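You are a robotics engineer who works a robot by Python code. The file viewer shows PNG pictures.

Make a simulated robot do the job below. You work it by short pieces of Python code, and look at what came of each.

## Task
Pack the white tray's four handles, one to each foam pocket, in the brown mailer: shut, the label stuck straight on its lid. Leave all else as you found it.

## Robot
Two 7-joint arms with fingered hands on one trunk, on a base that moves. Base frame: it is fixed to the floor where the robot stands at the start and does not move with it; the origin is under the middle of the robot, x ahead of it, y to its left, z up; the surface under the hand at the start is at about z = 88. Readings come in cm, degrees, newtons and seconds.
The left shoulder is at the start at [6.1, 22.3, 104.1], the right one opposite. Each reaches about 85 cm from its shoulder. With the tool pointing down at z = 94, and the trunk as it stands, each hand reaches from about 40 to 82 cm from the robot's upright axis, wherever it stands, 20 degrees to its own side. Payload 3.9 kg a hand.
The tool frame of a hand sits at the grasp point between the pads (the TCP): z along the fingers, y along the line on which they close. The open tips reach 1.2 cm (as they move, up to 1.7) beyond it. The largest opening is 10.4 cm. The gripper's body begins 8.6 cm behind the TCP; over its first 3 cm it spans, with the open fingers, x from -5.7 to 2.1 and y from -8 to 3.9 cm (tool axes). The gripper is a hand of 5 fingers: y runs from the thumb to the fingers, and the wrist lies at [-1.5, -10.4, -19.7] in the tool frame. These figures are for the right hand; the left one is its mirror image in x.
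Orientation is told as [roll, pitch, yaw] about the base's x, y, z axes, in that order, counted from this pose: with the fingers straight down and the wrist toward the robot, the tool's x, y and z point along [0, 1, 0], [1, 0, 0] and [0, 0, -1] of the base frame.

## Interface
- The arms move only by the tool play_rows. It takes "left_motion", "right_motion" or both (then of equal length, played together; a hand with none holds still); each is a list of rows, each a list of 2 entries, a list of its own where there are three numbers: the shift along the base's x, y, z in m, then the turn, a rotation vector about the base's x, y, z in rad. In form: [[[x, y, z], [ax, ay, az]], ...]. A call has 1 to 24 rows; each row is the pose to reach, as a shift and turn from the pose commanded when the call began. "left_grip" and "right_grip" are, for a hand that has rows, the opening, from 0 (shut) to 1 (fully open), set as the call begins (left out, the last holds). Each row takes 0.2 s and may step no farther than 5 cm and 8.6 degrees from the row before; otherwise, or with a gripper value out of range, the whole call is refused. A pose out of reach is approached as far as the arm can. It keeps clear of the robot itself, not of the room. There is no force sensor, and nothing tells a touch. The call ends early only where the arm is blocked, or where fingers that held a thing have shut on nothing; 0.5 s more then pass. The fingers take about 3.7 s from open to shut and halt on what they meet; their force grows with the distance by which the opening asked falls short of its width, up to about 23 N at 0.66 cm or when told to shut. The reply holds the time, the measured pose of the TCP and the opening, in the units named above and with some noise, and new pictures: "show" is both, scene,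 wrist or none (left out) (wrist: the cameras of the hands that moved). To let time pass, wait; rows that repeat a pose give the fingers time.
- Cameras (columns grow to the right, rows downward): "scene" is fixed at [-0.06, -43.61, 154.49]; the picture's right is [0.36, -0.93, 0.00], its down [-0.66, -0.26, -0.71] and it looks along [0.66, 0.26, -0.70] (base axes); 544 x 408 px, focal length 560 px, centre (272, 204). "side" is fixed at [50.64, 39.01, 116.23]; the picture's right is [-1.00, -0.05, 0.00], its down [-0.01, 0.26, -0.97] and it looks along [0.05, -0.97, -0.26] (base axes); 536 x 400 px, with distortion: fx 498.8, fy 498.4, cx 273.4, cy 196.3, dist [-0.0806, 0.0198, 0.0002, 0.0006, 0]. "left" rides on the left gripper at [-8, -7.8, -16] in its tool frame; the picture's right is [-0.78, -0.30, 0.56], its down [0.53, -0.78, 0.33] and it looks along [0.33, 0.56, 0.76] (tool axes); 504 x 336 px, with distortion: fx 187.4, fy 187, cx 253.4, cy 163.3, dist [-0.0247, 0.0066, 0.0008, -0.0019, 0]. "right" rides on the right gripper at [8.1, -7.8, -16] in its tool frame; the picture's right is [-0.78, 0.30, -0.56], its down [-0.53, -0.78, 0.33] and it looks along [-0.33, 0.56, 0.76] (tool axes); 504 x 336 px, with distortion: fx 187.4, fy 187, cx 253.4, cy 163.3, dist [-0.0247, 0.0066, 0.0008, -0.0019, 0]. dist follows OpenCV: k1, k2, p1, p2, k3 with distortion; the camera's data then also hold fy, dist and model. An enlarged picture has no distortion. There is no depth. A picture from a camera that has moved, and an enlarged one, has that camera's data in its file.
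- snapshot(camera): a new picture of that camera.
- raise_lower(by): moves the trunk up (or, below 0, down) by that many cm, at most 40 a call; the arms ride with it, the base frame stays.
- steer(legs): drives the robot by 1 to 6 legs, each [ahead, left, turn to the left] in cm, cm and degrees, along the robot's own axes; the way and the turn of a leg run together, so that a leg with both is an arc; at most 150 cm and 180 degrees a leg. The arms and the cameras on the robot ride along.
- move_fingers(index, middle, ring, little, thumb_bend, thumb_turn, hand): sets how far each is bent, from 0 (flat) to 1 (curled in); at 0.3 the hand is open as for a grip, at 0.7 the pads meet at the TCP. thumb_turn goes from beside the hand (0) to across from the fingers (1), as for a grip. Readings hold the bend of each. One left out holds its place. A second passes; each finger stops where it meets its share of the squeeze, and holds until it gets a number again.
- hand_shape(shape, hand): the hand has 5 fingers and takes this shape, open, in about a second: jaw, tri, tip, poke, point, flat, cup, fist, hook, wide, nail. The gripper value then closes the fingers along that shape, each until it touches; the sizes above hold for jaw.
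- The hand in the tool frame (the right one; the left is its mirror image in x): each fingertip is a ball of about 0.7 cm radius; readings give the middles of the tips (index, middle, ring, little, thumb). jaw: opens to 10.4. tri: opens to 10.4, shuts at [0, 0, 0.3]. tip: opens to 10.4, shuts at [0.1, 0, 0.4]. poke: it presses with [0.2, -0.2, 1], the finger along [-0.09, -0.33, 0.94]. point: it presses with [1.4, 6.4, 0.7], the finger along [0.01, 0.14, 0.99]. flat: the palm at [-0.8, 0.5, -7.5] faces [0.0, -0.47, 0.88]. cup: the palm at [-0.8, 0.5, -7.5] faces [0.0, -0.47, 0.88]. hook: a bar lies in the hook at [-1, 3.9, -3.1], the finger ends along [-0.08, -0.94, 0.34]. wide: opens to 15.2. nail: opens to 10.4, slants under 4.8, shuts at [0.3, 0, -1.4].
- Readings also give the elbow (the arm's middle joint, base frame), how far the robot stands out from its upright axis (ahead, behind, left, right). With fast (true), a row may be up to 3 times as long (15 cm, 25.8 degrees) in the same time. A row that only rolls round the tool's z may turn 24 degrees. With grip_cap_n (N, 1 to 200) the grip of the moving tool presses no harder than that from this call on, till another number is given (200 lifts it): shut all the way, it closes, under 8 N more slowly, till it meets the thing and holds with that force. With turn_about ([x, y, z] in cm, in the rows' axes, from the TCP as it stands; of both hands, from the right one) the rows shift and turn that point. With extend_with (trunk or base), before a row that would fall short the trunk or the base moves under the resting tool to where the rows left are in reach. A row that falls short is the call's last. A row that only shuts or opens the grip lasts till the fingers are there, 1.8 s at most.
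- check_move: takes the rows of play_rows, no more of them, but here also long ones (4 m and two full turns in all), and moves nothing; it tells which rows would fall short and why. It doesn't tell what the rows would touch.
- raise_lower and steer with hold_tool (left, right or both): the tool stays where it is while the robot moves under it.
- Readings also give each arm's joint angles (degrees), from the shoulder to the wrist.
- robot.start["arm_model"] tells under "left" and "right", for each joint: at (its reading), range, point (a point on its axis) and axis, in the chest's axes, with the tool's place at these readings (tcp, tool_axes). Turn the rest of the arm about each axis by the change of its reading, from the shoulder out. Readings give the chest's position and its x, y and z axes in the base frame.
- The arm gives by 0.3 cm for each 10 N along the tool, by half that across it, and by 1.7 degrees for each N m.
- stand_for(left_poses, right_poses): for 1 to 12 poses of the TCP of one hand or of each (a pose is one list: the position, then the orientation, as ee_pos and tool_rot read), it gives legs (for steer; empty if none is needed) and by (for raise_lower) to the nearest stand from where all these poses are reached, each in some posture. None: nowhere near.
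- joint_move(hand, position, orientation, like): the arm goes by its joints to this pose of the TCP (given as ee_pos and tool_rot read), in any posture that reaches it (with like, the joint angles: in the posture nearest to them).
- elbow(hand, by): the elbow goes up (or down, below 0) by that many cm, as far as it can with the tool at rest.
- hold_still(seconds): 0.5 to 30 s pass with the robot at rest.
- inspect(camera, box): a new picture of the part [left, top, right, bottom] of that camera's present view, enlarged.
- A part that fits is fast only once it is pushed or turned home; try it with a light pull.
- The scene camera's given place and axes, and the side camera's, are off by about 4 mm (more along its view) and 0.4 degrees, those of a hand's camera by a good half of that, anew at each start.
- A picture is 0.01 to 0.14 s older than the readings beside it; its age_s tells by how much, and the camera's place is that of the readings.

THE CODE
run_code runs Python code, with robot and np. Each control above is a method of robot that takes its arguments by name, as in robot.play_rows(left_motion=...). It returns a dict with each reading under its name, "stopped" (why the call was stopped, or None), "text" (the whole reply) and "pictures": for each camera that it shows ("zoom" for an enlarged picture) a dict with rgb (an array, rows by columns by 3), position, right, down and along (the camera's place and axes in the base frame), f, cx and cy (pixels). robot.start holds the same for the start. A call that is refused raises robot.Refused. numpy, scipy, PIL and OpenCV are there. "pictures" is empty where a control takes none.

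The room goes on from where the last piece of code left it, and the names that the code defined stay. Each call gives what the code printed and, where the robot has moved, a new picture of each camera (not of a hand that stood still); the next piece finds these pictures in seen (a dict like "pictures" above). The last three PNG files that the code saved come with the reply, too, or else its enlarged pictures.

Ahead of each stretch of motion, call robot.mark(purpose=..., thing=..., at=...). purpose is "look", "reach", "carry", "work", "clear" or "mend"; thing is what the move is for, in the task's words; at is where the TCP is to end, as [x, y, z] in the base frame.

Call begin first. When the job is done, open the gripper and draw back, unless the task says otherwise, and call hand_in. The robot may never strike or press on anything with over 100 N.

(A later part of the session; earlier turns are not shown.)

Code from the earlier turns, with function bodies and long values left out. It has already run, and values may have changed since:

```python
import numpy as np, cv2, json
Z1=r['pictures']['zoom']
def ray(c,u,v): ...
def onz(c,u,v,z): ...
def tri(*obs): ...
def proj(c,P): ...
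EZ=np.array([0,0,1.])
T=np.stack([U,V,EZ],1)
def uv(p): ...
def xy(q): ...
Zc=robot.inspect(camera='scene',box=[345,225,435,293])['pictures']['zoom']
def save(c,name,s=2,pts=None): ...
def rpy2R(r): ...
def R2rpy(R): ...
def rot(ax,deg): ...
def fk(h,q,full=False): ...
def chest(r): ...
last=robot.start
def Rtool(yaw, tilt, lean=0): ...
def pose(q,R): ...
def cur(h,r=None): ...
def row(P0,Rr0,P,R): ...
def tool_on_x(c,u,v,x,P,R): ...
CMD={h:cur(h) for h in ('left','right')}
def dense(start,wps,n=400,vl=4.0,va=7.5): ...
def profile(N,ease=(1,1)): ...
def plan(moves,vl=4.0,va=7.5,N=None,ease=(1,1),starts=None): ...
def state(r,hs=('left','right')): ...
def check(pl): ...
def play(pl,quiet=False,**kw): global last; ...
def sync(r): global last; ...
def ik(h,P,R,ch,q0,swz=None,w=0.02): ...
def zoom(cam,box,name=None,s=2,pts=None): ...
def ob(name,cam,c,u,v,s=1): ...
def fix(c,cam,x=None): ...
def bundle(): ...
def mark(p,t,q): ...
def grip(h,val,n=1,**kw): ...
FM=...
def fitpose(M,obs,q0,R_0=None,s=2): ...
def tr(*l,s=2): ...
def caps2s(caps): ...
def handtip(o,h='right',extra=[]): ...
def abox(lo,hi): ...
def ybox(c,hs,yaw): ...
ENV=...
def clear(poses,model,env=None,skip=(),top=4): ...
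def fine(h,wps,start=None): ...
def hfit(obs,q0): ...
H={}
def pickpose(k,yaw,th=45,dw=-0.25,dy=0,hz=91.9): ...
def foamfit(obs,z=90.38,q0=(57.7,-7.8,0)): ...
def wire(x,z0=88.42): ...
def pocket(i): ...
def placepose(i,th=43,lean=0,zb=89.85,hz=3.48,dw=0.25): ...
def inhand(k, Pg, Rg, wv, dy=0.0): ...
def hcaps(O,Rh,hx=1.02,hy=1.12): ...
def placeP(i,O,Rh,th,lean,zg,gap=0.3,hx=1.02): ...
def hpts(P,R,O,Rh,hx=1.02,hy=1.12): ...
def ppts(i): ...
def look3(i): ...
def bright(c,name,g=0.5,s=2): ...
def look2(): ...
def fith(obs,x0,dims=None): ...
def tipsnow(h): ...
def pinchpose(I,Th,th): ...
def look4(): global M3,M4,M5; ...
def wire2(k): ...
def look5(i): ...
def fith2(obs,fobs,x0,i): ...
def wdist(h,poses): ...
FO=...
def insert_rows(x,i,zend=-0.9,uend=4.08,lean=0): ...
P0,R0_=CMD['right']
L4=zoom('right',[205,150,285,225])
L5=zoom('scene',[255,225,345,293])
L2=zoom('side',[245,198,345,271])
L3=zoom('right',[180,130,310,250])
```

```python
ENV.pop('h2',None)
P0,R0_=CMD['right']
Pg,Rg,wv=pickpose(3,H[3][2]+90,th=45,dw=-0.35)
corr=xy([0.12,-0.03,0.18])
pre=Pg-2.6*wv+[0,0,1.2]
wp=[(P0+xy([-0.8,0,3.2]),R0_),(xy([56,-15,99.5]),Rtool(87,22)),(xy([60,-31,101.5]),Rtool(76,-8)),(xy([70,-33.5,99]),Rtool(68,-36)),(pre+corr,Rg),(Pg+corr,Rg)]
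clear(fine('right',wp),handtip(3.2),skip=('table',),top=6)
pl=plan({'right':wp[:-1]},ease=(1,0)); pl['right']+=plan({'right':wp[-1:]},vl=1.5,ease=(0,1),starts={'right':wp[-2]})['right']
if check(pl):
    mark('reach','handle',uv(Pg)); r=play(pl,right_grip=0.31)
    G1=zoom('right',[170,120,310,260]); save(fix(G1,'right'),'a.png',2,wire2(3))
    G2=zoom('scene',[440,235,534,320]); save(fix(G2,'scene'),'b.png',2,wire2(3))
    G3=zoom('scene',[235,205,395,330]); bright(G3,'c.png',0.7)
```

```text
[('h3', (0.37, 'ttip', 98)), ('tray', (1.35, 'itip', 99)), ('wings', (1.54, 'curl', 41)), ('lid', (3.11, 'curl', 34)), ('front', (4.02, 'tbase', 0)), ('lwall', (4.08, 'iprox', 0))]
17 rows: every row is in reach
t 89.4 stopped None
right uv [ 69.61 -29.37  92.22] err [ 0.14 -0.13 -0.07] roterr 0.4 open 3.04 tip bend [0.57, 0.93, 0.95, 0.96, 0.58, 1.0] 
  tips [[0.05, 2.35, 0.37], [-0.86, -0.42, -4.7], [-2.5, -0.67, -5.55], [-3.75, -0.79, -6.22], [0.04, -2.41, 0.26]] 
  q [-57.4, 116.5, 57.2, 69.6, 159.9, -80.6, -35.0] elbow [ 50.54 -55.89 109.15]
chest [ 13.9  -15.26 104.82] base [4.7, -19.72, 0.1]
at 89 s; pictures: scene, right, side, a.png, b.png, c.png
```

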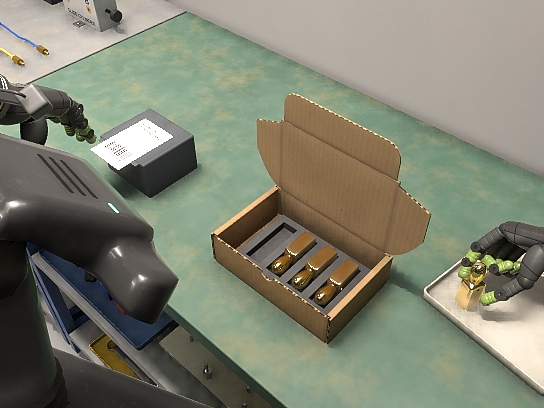

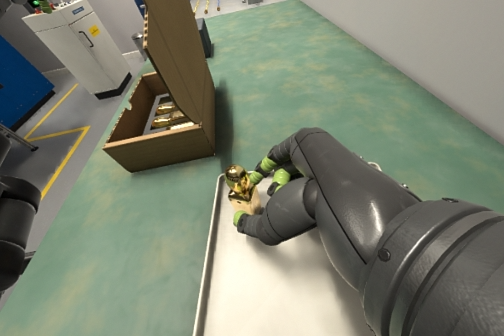

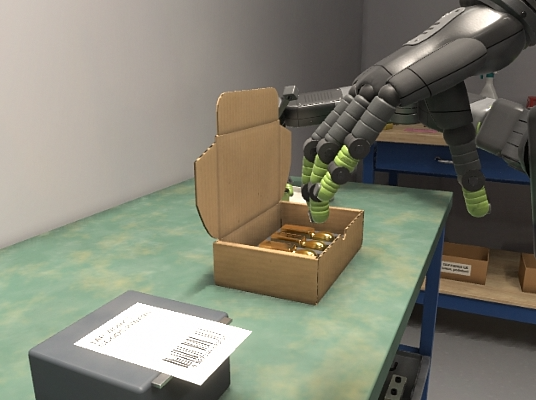

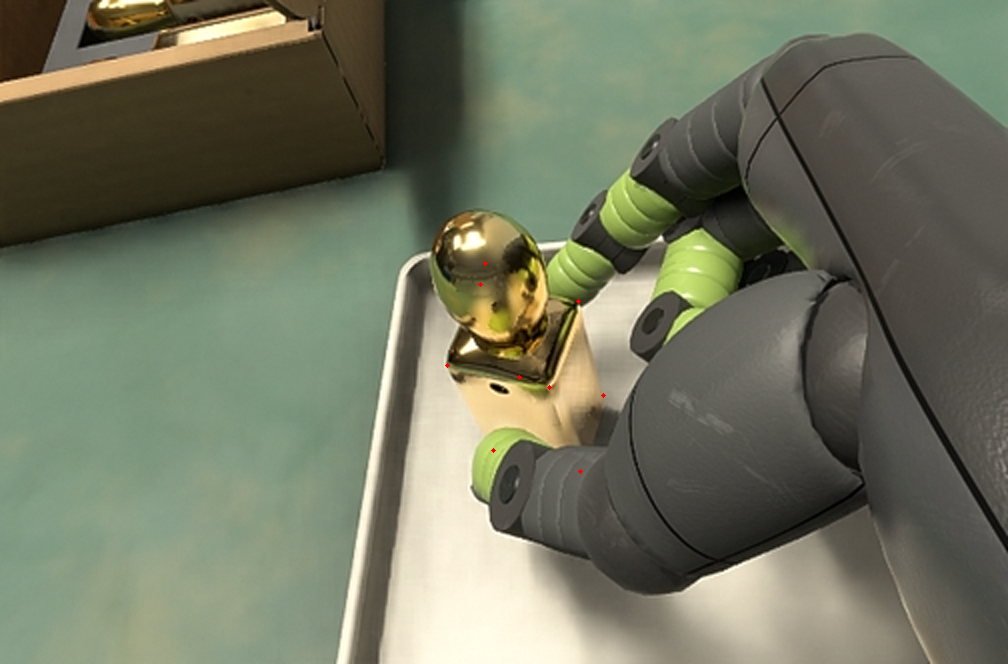

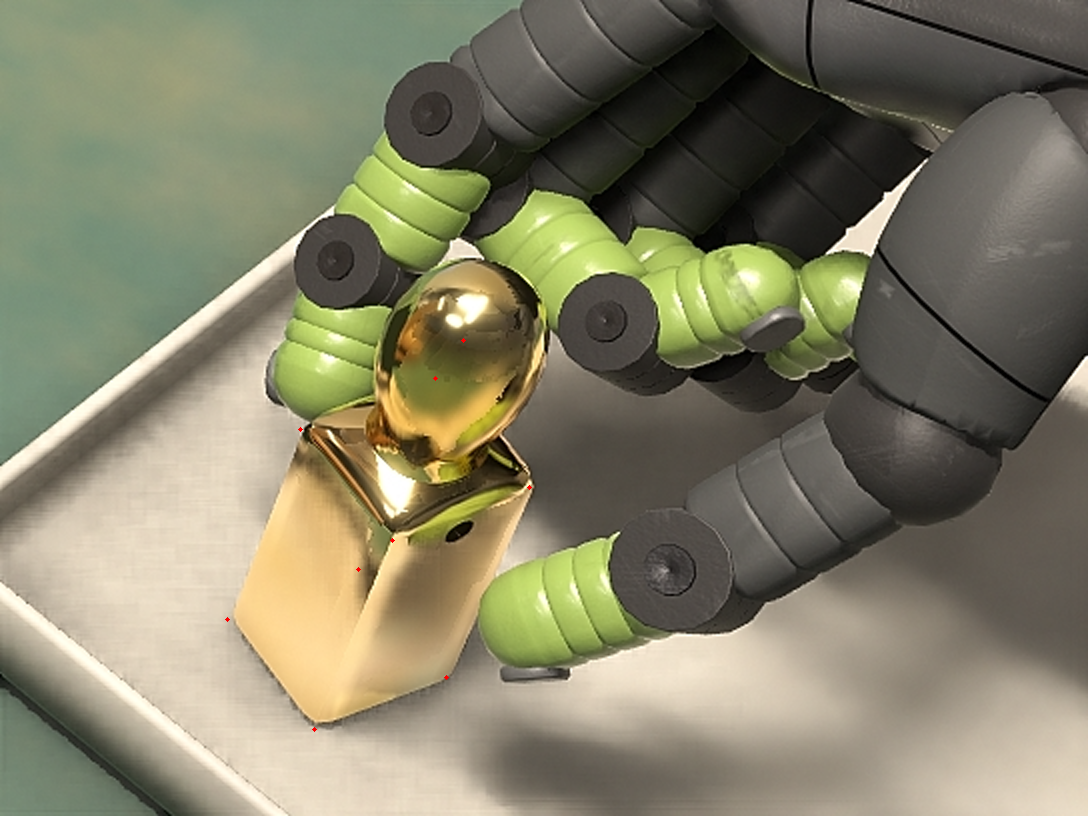

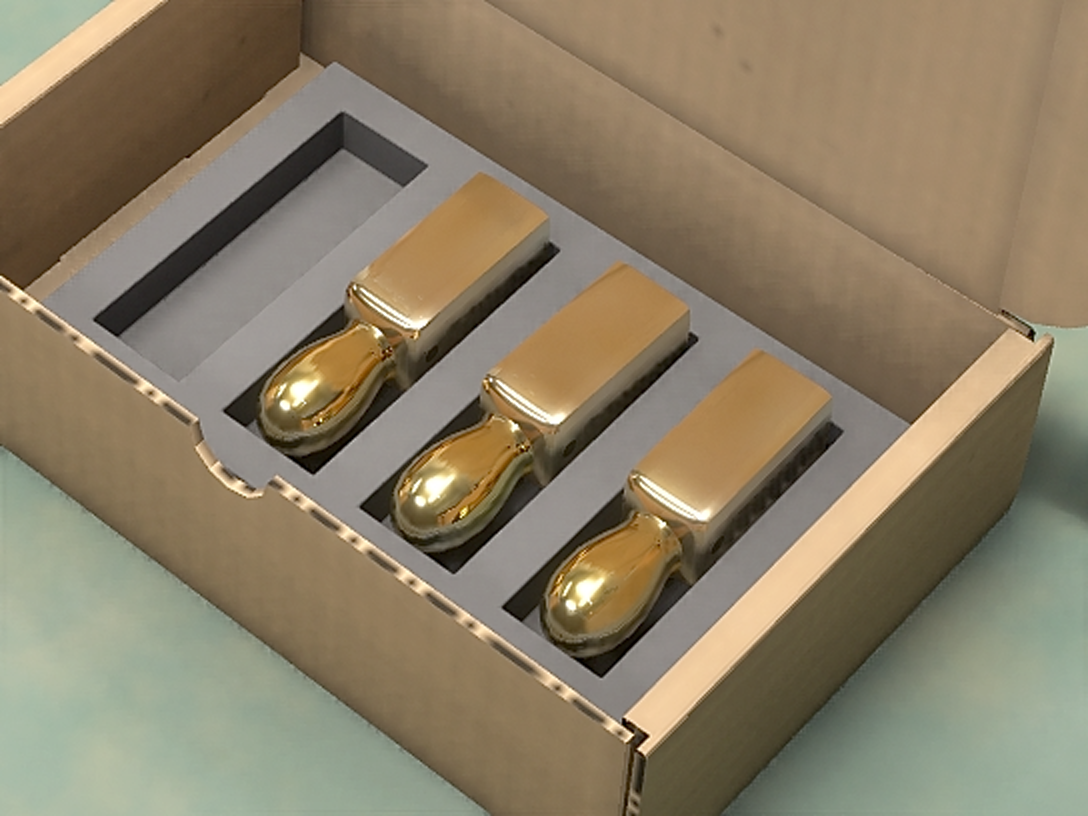

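```python
r=play({'right':[(CMD['right'][0]+xy([-0.22,0.13,-0.08]),Rg)]*3},right_grip=0.0,grip_cap_n=12)
E=dict(ENV); E['foam']=ybox([FO[0],FO[1],89.38],[5.48,8.58,1],FO[2]); c=pocket(2); E['nb']=ybox([c[0]+1.9,c[1],90.25],[2.35,1.05,1.17],0)
O,Rh=inhand(3,Pg,Rg,wv,0.0)
Pq,Rq=placeP(1,O,Rh,37,1,91.5,gap=0.35,hx=1.17); print(uv(Pq)); clear([(Pq+[0,0,0.2],Rq)],handtip(2.6),E)
hov=Pq+xy([-0.4,0.05,1.7])
wp=[(Pg+xy([0.2,-0.9,4.5]),Rg),(xy([67,-32.5,100]),Rtool(69,-32)),(xy([58.5,-30.5,102]),Rtool(77,-5)),(xy([55.5,-15,100]),Rtool(87,25)),(hov+xy([-0.3,-0.5,2.5]),Rq),(hov,Rq)]
clear(fine('right',wp),handtip(2.0,extra=hcaps(O,Rh,1.17,1.05)),E,skip=('h3','tray','table'),top=6)
pl=plan({'right':wp})
if check(pl) and 1.5<r['right_opening']<2.2:
    mark('carry','handle',uv(Pq)); play(pl)
    L1=look5(1)
    print({n:(proj(fix(L1[0],'right'),xy([FO[0],FO[1],90.38])+T@rot(EZ,FO[2])@FM[n])[0]*2).round().tolist() for n in ('p1a','p1d','p1c','p2b','p2c','p2a')})
```

```text
t 91.2 stopped None
right uv [ 69.18 -29.19  92.18] err [-0.06 -0.08 -0.03] roterr 0.2 open 1.78 tip bend [0.63, 0.99, 1.0, 1.0, 0.62, 1.0] 
  tips [[0.12, 1.54, 0.45], [-0.92, -0.42, -5.57], [-2.4, -0.71, -6.26], [-3.61, -0.66, -6.88], [0.03, -1.57, 0.23]] 
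  q [-57.2, 116.2, 57.1, 70.8, 159.7, -79.9, -34.6] elbow [ 49.91 -55.64 109.28]
chest [ 13.92 -15.27 104.81] base [4.71, -19.72, 0.1]
base edge z 89.51, body front edge z 90.15
[58.13 -2.18 91.74]
[('nb', (0.27, 'ttip', 0)), ('lwall', (0.45, 'iprox', 0)), ('foam', (0.62, 'itip', 0)), ('table', (2.9, 'itip', 0))]
[('foam', (0.83, 'body', 99)), ('lwall', (1.22, 'imid', 99)), ('nb', (1.56, 'ttip', 99)), ('front', (2.3, 'knob', 97)), ('lid', (2.53, 'body', 99)), ('wings', (2.55, 'curl', 56))]
17 rows: every row is in reach
t 95.7 stopped None
right uv [57.68 -2.11 93.39] err [-0.05  0.02 -0.05] roterr 0.3 open 1.8 tip bend [0.63, 1.0, 1.0, 1.0, 0.62, 1.0] 
  tips [[0.12, 1.54, 0.45], [-0.96, -0.32, -5.75], [-2.46, -0.52, -6.53], [-3.75, -0.58, -7.0], [0.2, -1.69, 0.16]] 
  q [-46.6, 146.4, 67.4, 128.9, 55.3, -51.5, 33.0] elbow [ 54.1  -41.19 118.97]
chest [ 13.87 -15.19 104.83] base [4.71, -19.72, 0.1]
{'p1a': [221.0, 35.0], 'p1d': [130.0, 206.0], 'p1c': [389.0, 496.0], 'p2b': [363.0, 572.0], 'p2c': [300.0, 750.0], 'p2a': [81.0, 299.0]}
at 96 s; pictures: scene, right, side, a.png, b.png, c.png
```

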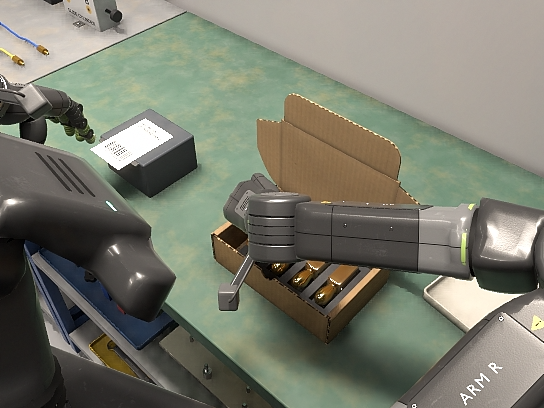

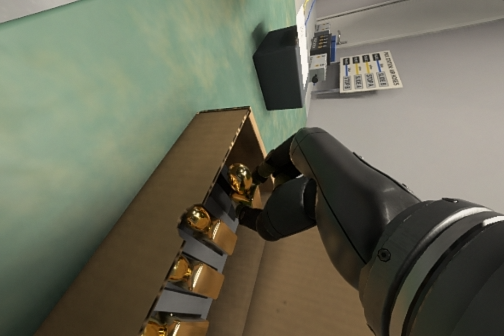

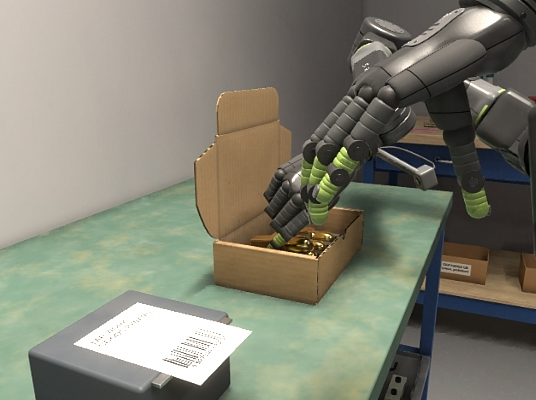

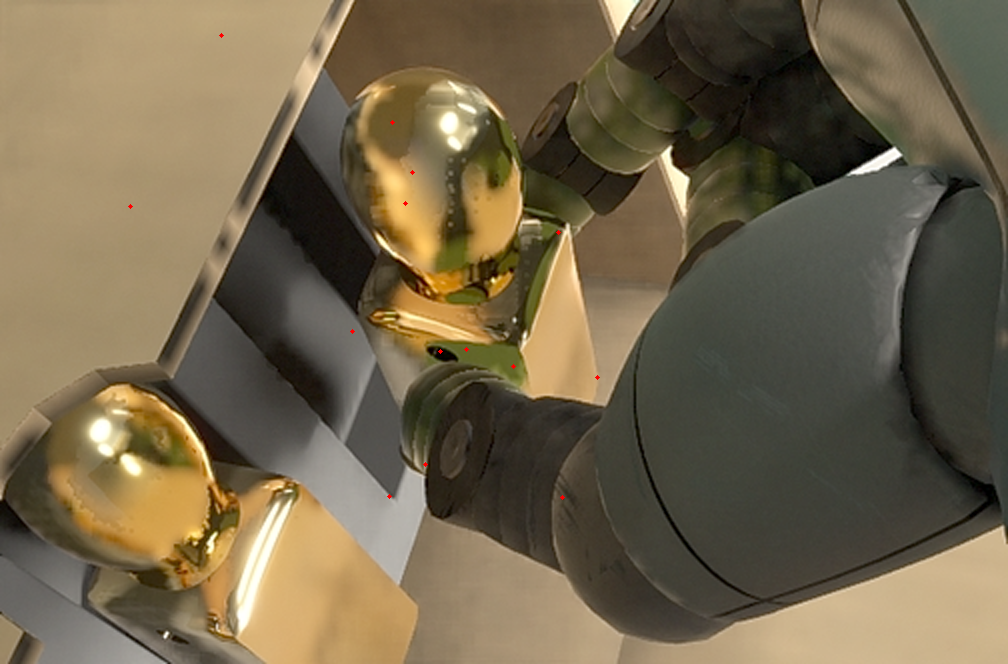

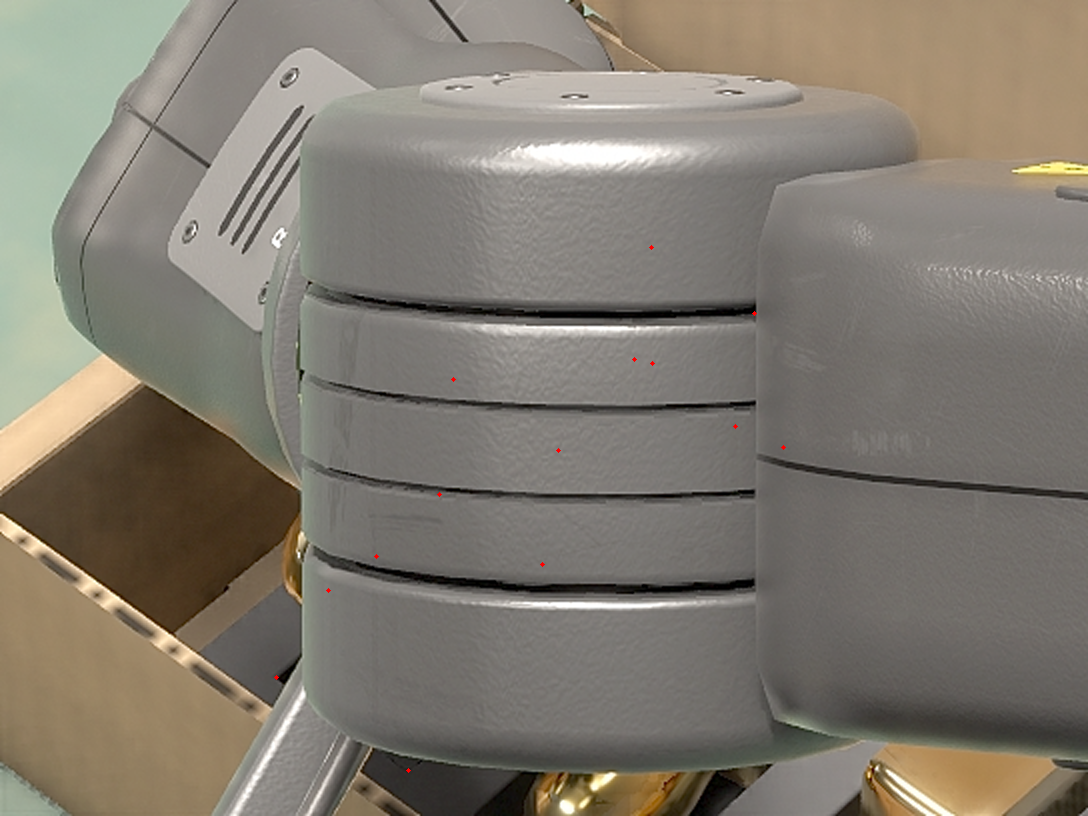

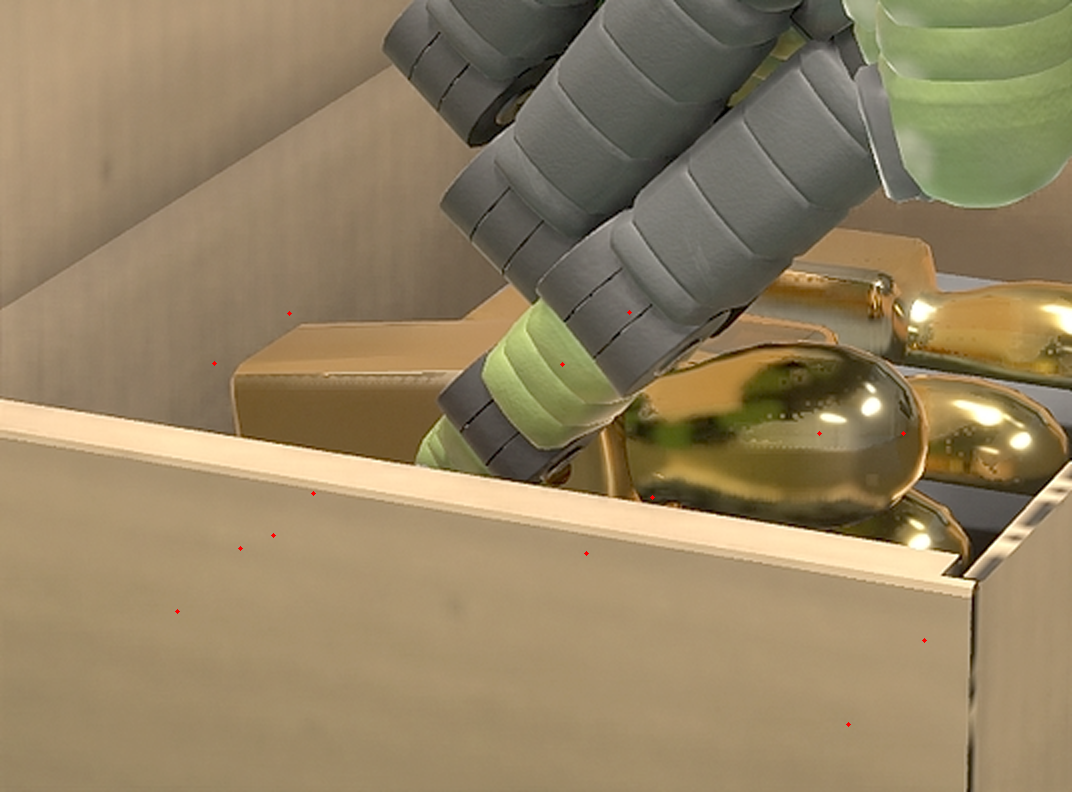

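```python
x=fith2([('side',L1[2],('b',1,1),229,373),('side',L1[2],('b',-1,1),301,322),('side',L1[2],('h',1,0),553,470),('side',L1[2],('k',0,0),830,436),('right',L1[0],('s',1,1),571,220),('right',L1[0],('s',-1,1),523,349),('right',L1[0],('s',-1,-1),358,318),('right',L1[0],('h',-1,0),442,353),('right',L1[0],('k',0,0),431,166)],[('right',L1[0],'p1c',395,500)],[61.5,-2,92,0,8,0],1)
rows,d=insert_rows(x,1,zend=-0.8,uend=4.04)
P0=CMD['right'][0]; rows=[(P0+xy(rot(EZ,FO[2])@(d*w)),rows[0][1]) for w in ([0.1,1,0.15],[0.2,1,0.5],[0.5,1,0.85],[1,1,1])]
clear(rows[-1:],handtip(2.5),E)
if abs(d[1])<0.35 and abs(x[3])<5 and abs(FO[2]-x[5])<4 and check({'right':rows}):
    r=play({'right':rows})
L2=zoom('side',[235,200,335,273]); bright(L2,'a.png',0.65)
L3=zoom('right',[190,140,300,240]); bright(L3,'b.png',0.5)
```

```text
[61.02 -1.92 92.31  0.24  9.09  0.99  1.04  1.2   4.59  7.19 -0.08  0.02 -0.1 ] rms 1.17
lower corners rel. pocket [[3.29, 1.23, 0.75], [3.3, -0.84, 0.74]]
lower corners rel. pocket [[-1.24, 1.22, 1.47], [-1.23, -0.86, 1.46]]
tip [-4.76  0.16  3.25]
shift [ 0.74 -0.18 -1.54] yaw -0.23605980198102383 roll 0.2434340458962971
[('nb', (0.18, 'ttip', 0)), ('lwall', (0.57, 'iprox', 0)), ('foam', (0.58, 'itip', 0)), ('table', (2.86, 'itip', 0))]
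4 rows: every row is in reach
t 96.8 stopped None
right uv [58.59 -2.32 91.89] err [ 0.11 -0.01 -0.01] roterr 0.4 open 1.79 tip bend [0.63, 1.0, 1.0, 1.0, 0.62, 1.0] 
  tips [[0.12, 1.54, 0.45], [-0.96, -0.32, -5.75], [-2.46, -0.52, -6.53], [-3.75, -0.58, -7.0], [0.2, -1.69, 0.16]] 
  q [-48.6, 145.7, 65.8, 128.4, 52.0, -50.4, 33.2] elbow [ 54.74 -41.54 117.97]
chest [ 13.88 -15.18 104.84] base [4.71, -19.72, 0.1]
at 97 s; pictures: scene, right, side, a.png, b.png
```

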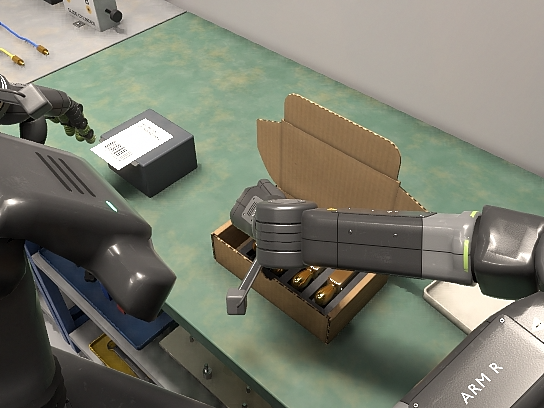

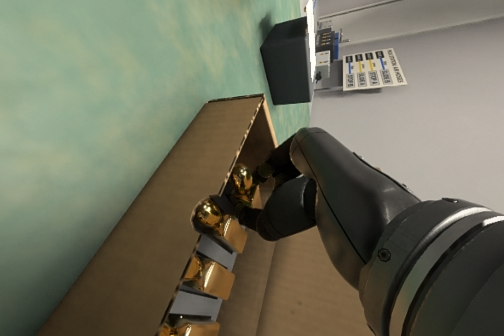

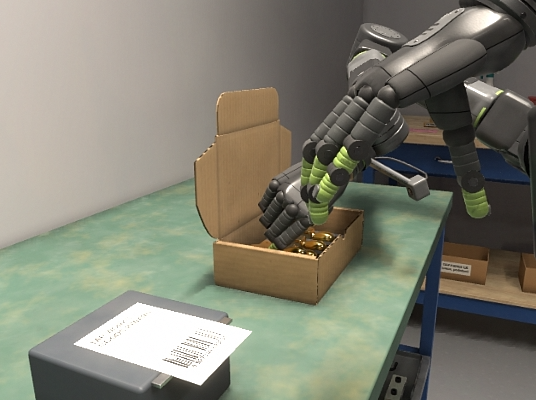

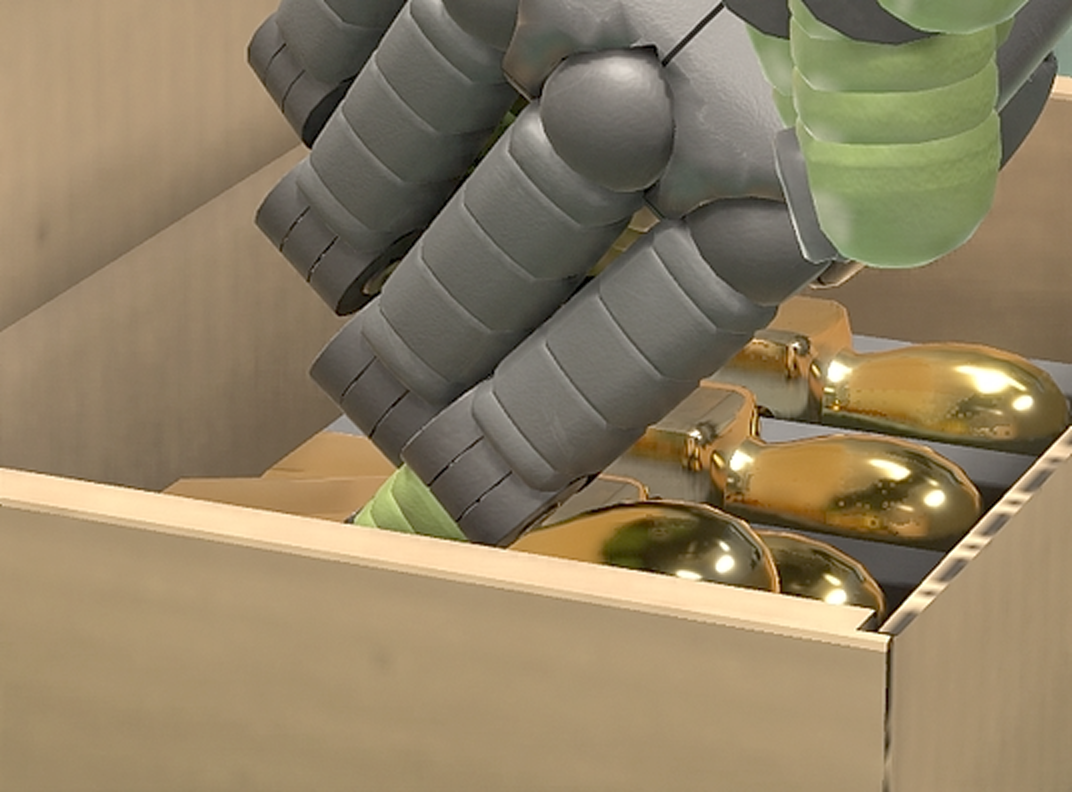

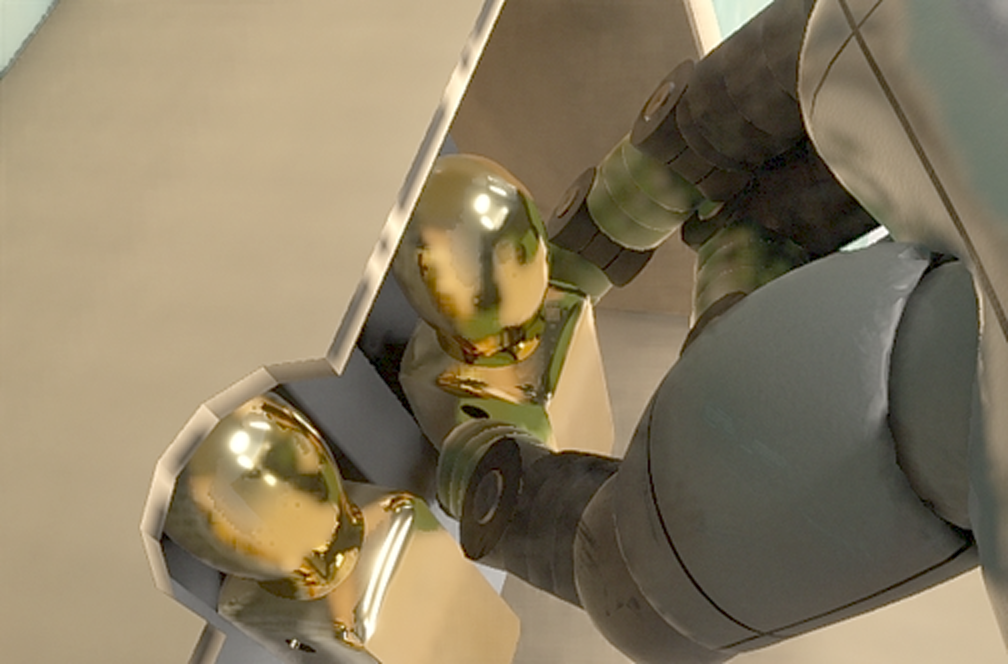

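```python
mark('clear','handle',uv(CMD['right'][0]))
grip('right',0.24)
L3=zoom('right',[150,130,310,330]); bright(L3,'a.png',0.55)
L2=zoom('scene',[205,200,395,345]); bright(L2,'b.png',0.65)
```

```text
t 97.8 stopped None
right uv [58.47 -2.29 91.99] err [-0.01  0.02  0.09] roterr 0.4 open 2.16 tip bend [0.61, 1.0, 1.0, 1.0, 0.61, 1.0] 
  tips [[0.1, 1.75, 0.36], [-0.96, -0.32, -5.75], [-2.46, -0.52, -6.53], [-3.75, -0.58, -7.0], [0.15, -1.95, 0.32]] 
  q [-48.6, 145.7, 65.9, 128.3, 52.0, -50.4, 33.3] elbow [ 54.74 -41.54 117.97]
chest [ 13.86 -15.18 104.84] base [4.71, -19.72, 0.1]
at 98 s; pictures: scene, right, side, a.png, b.png
```

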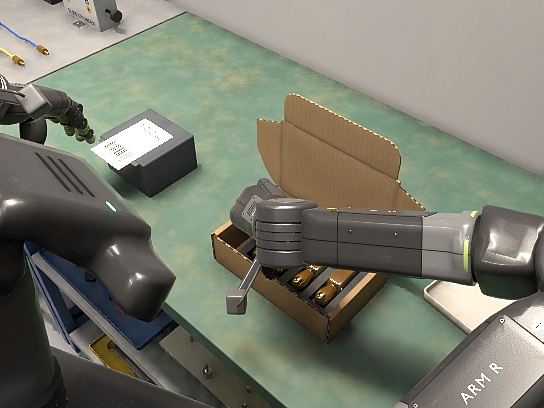

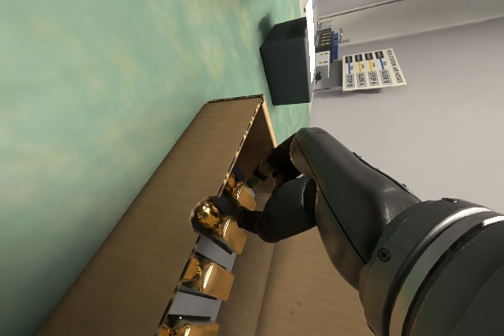

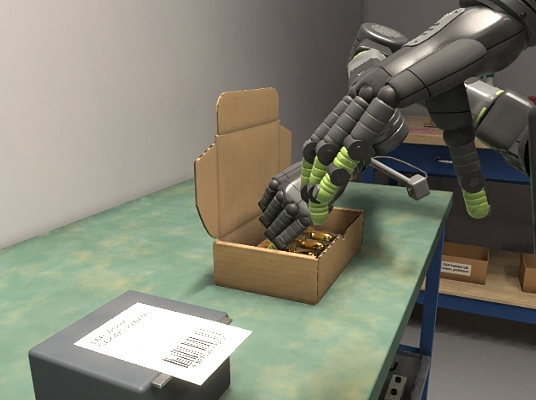

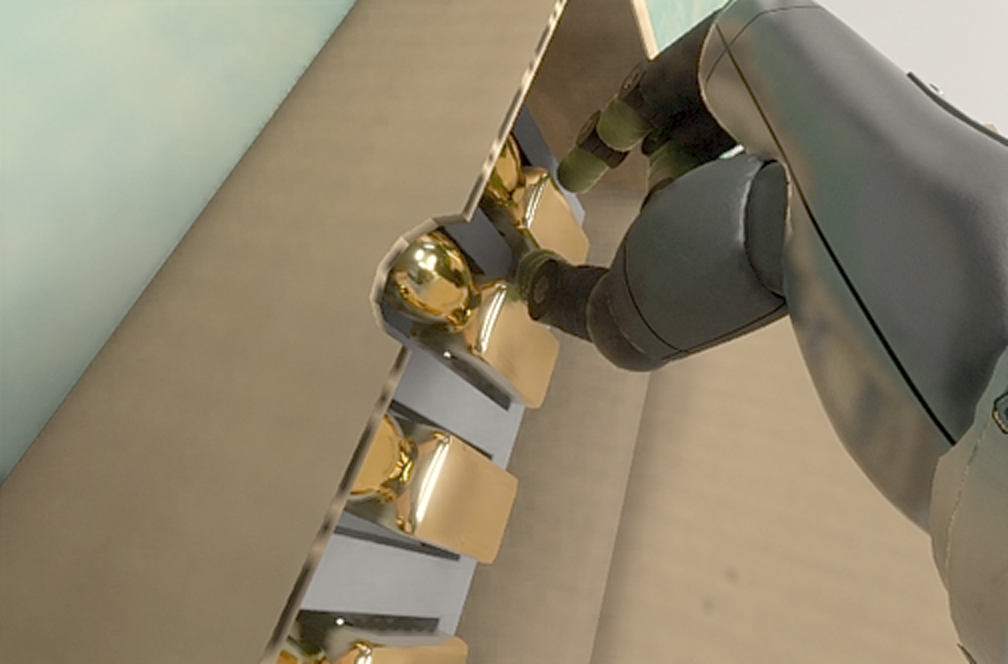

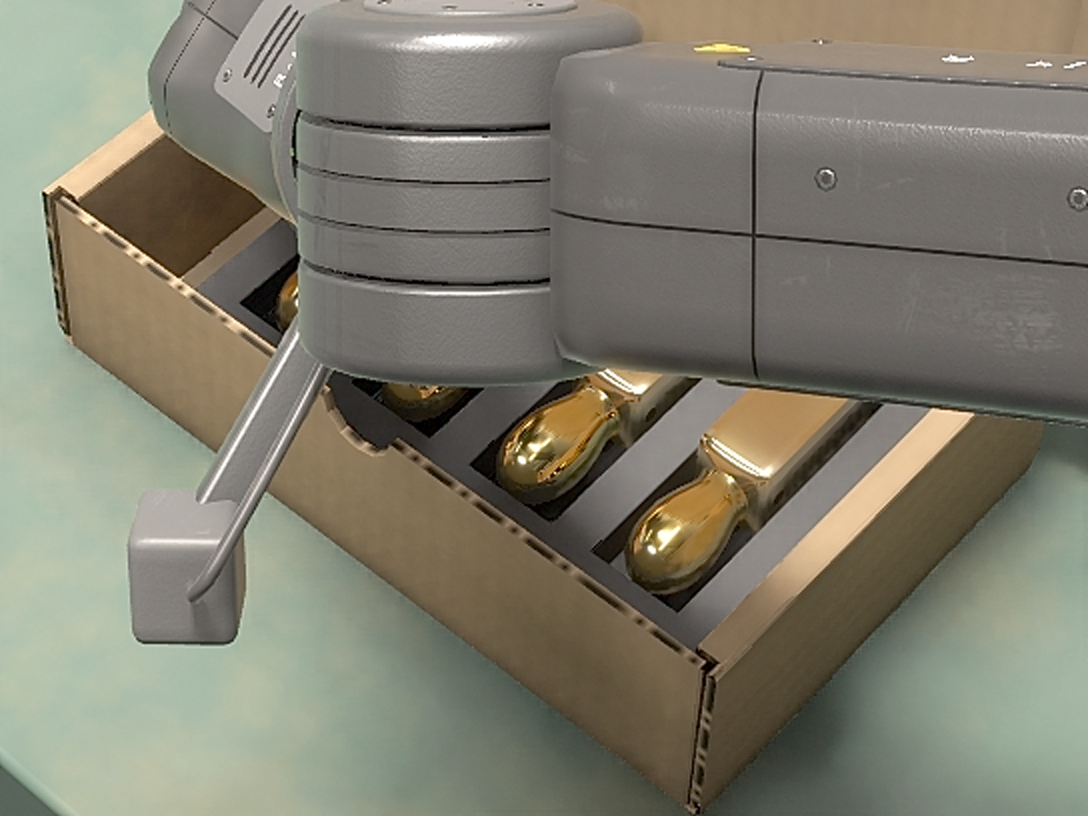

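```python
def onu(c,cam,u,v,u0,s=1):
    o,d=ray(fix(c,cam),u/s,v/s); o=uv(o); d=uv(d); return o+d*(u0-o[0])/d[0]
print('wing R',[onu(Zc,'scene',*p,64.1)[1:].round(2).tolist() for p in [(239,168),(275,180),(300,184),(340,180),(400,155),(440,130),(465,109)]])
print('flap',[onu(Z1,'scene',*p,64.1)[1:].round(2).tolist() for p in [(216,62),(219,62),(219,35),(228,21),(240,23),(378,93),(391,112),(388,151),(391,154),(392,163),(438,204),(177,60)]])
N1=zoom('scene',[80,100,210,205],'a.png'); N2=zoom('left',[215,85,305,180],'b.png'); N3=zoom('side',[20,275,270,400],'c.png')
```

```text
wing R [[-17.49, 94.26], [-18.44, 94.58], [-19.06, 94.94], [-19.98, 95.82], [-21.19, 97.65], [-21.92, 99.06], [-22.33, 100.07]]
flap [[1.71, 107.44], [1.34, 107.62], [1.39, 110.57], [0.37, 112.51], [-0.99, 112.92], [-15.21, 112.84], [-16.63, 111.71], [-17.05, 107.82], [-17.37, 107.69], [-17.62, 106.84], [-22.3, 105.26], [6.75, 105.18]]
at 98 s; pictures: a.png, b.png, c.png
```

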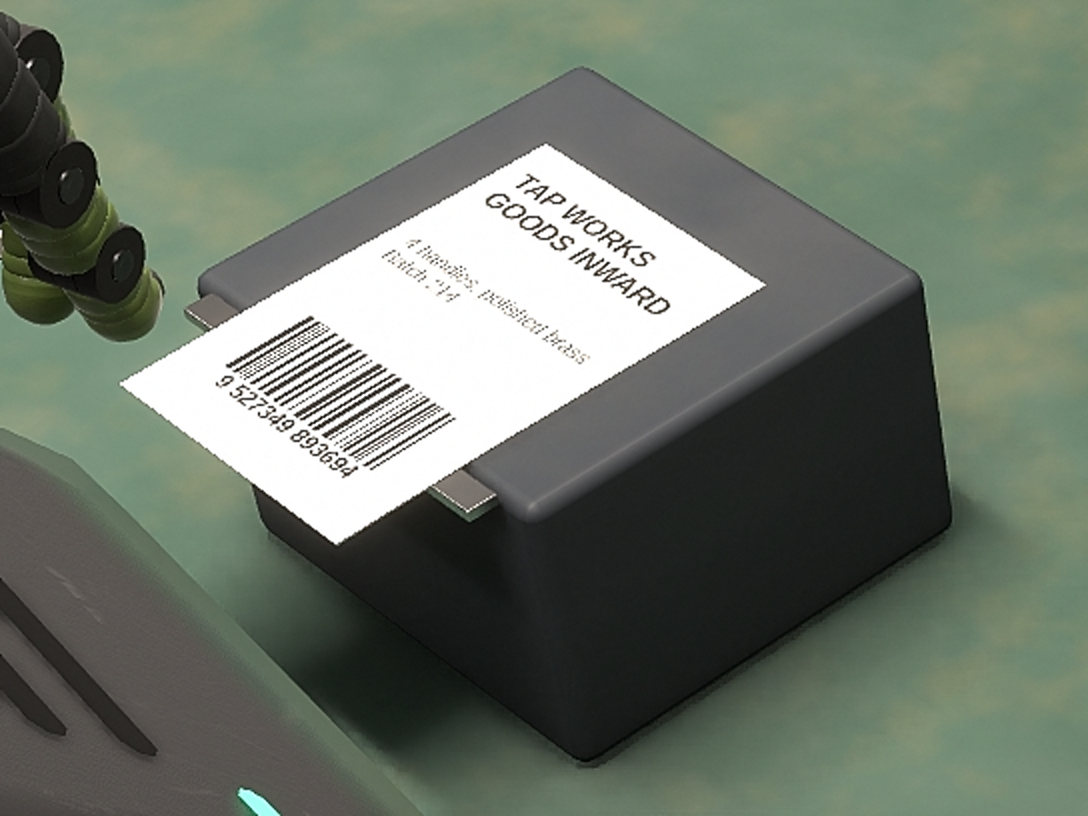

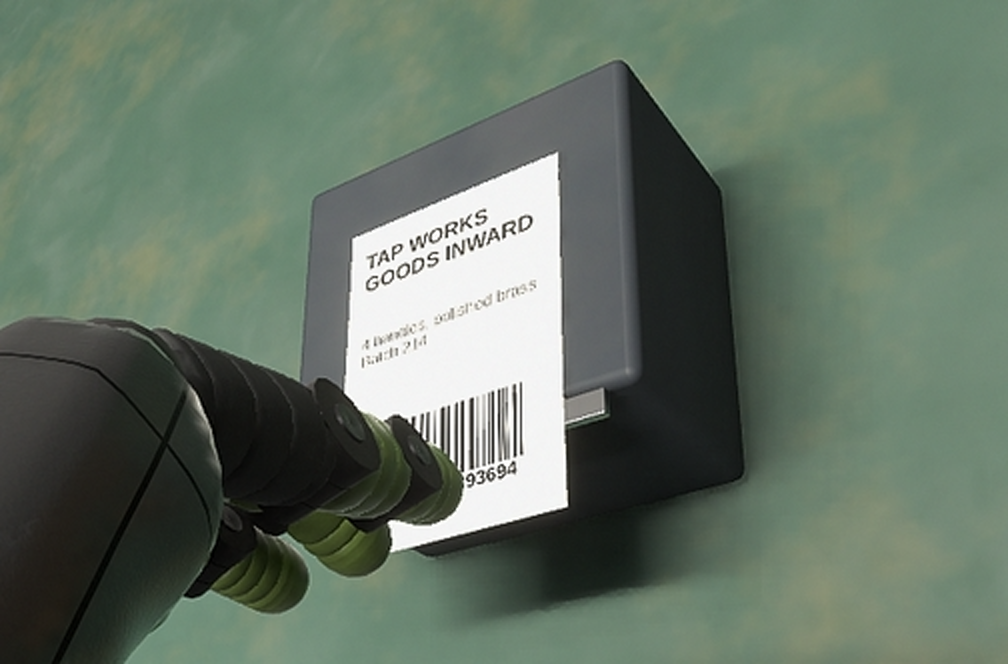

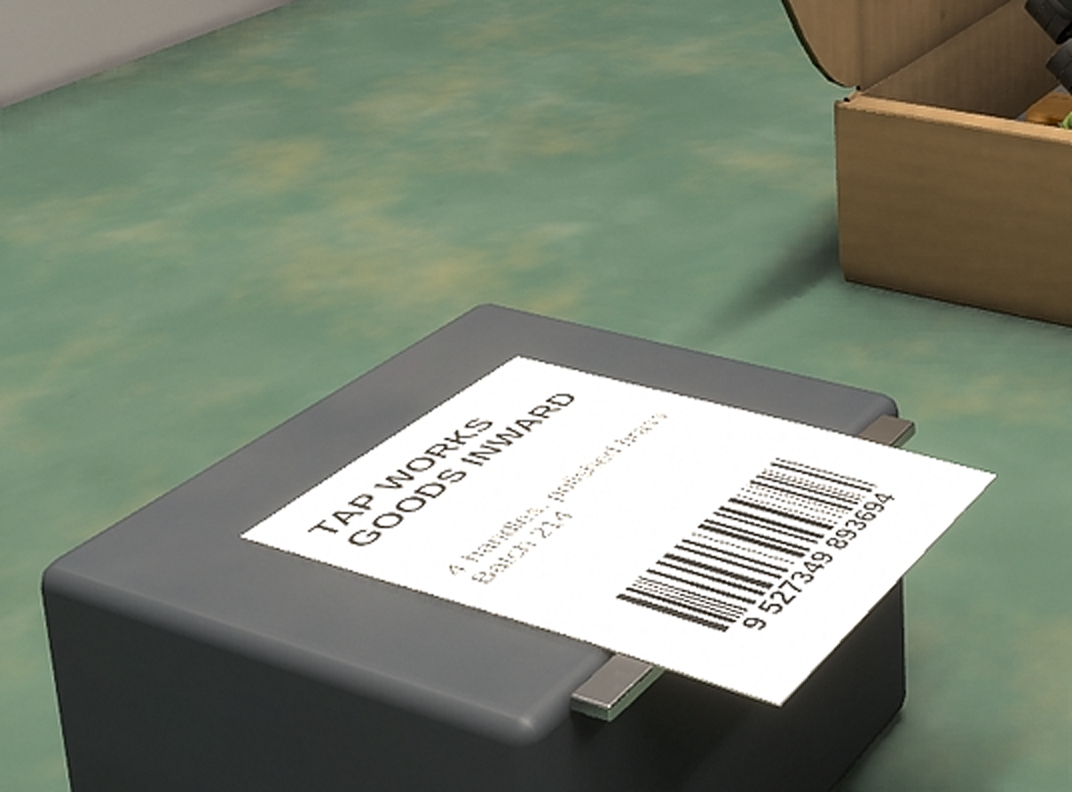

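```python
print('nearR',tr(('scene',N1,338,546),('left',N2,568,507),('side',N3,998,475)))
print('nearL',tr(('scene',N1,119,384),('side',N3,780,707)))
print('farR',tr(('scene',N1,766,285),('left',N2,558,151),('side',N3,519,355)))
print('farL',tr(('scene',N1,547,142),('left',N2,354,238),('side',N3,240,537)))
print('bar R',tr(('scene',N1,468,512),('left',N2,606,411),('side',N3,915,422)),'bar L',tr(('scene',N1,184,311),('side',N3,609,710)))
print('disp FR top',tr(('scene',N1,528,512),('left',N2,633,378),('side',N3,893,400)),'BR',tr(('scene',N1,920,278),('left',N2,620,62),('side',N3,485,305)),'FR bot',tr(('scene',N1,588,762),('left',N2,745,477)))
print('box now',[uv(onz(fix(G3,'scene'),a/2,b/2,94.14)) for a,b in [(1053,339),(645,752)]], uv(onz(fix(L2,'scene'),42/2,191/2,94.12)))
```

```text
nearR (array([48.91, 23.01, 95.51]), [0.04, 0.04, 0.01])
nearL (array([48.94, 30.72, 95.54]), [0.03, 0.03])
farR (array([60.31, 22.97, 95.64]), [0.06, 0.07, 0.01])
farL (array([60.38, 30.6 , 95.6 ]), [0.11, 0.11, 0.01])
bar R (array([51.36, 21.84, 95.52]), [0.06, 0.06, 0.02]) bar L (array([51.37, 31.84, 95.5 ]), [0.01, 0.01])
disp FR top (array([52.25, 21.09, 95.39]), [0.06, 0.11, 0.05]) BR (array([62.9 , 20.96, 95.37]), [0.08, 0.12, 0.04]) FR bot (array([52.2 , 20.84, 88.38]), [0.07, 0.07])
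box now [array([ 64.39, -18.73,  94.14]), array([ 50.4 , -18.71,  94.14])] [50.29  3.22 94.12]
at 98 s; pictures: none, as the robot has not moved
```

```python
P0,R0_=CMD['right']
wp=[(P0+xy([-0.8,-0.3,3.2]),R0_),(xy([55.5,-7,106]),Rtool(90,18))]
clear(fine('right',wp),handtip(2.4),skip=('table','h3'))
pl=plan({'right':wp})
b0=np.r_[last['robot x, y, heading'][:2],0]; b1=xy([9.5,-7.75,0]); print(b0,b1,b1-b0)
if check(pl):
    mark('clear','handle',uv(wp[-1][0])); play(pl)
G3=zoom('scene',[205,190,395,345]); bright(G3,'a.png',0.7)
```

```text
[('lwall', (0.59, 'iprox', 0)), ('front', (3.05, 'palm', 0)), ('lid', (3.79, 'curl', 0)), ('wings', (3.79, 'curl', 0))]
[  4.71 -19.72   0.  ] [  6.   -10.69   0.  ] [1.29 9.03 0.  ]
5 rows: every row is in reach
t 99.4 stopped None
right uv [ 55.71  -7.01 106.03] err [ 0.21 -0.01  0.03] roterr 0.5 open 2.45 tip bend [0.59, 0.93, 0.95, 0.96, 0.6, 1.0] 
  tips [[0.08, 1.95, 0.43], [-0.89, -0.43, -4.82], [-2.51, -0.7, -5.51], [-3.65, -0.74, -6.17], [0.04, -1.99, 0.27]] 
  q [-34.8, 136.2, 78.2, 115.7, 109.2, -57.4, -0.3] elbow [ 50.16 -47.59 121.39]
chest [ 13.86 -15.23 104.94] base [4.71, -19.72, 0.1]
at 99 s; pictures: scene, right, side, a.png
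```

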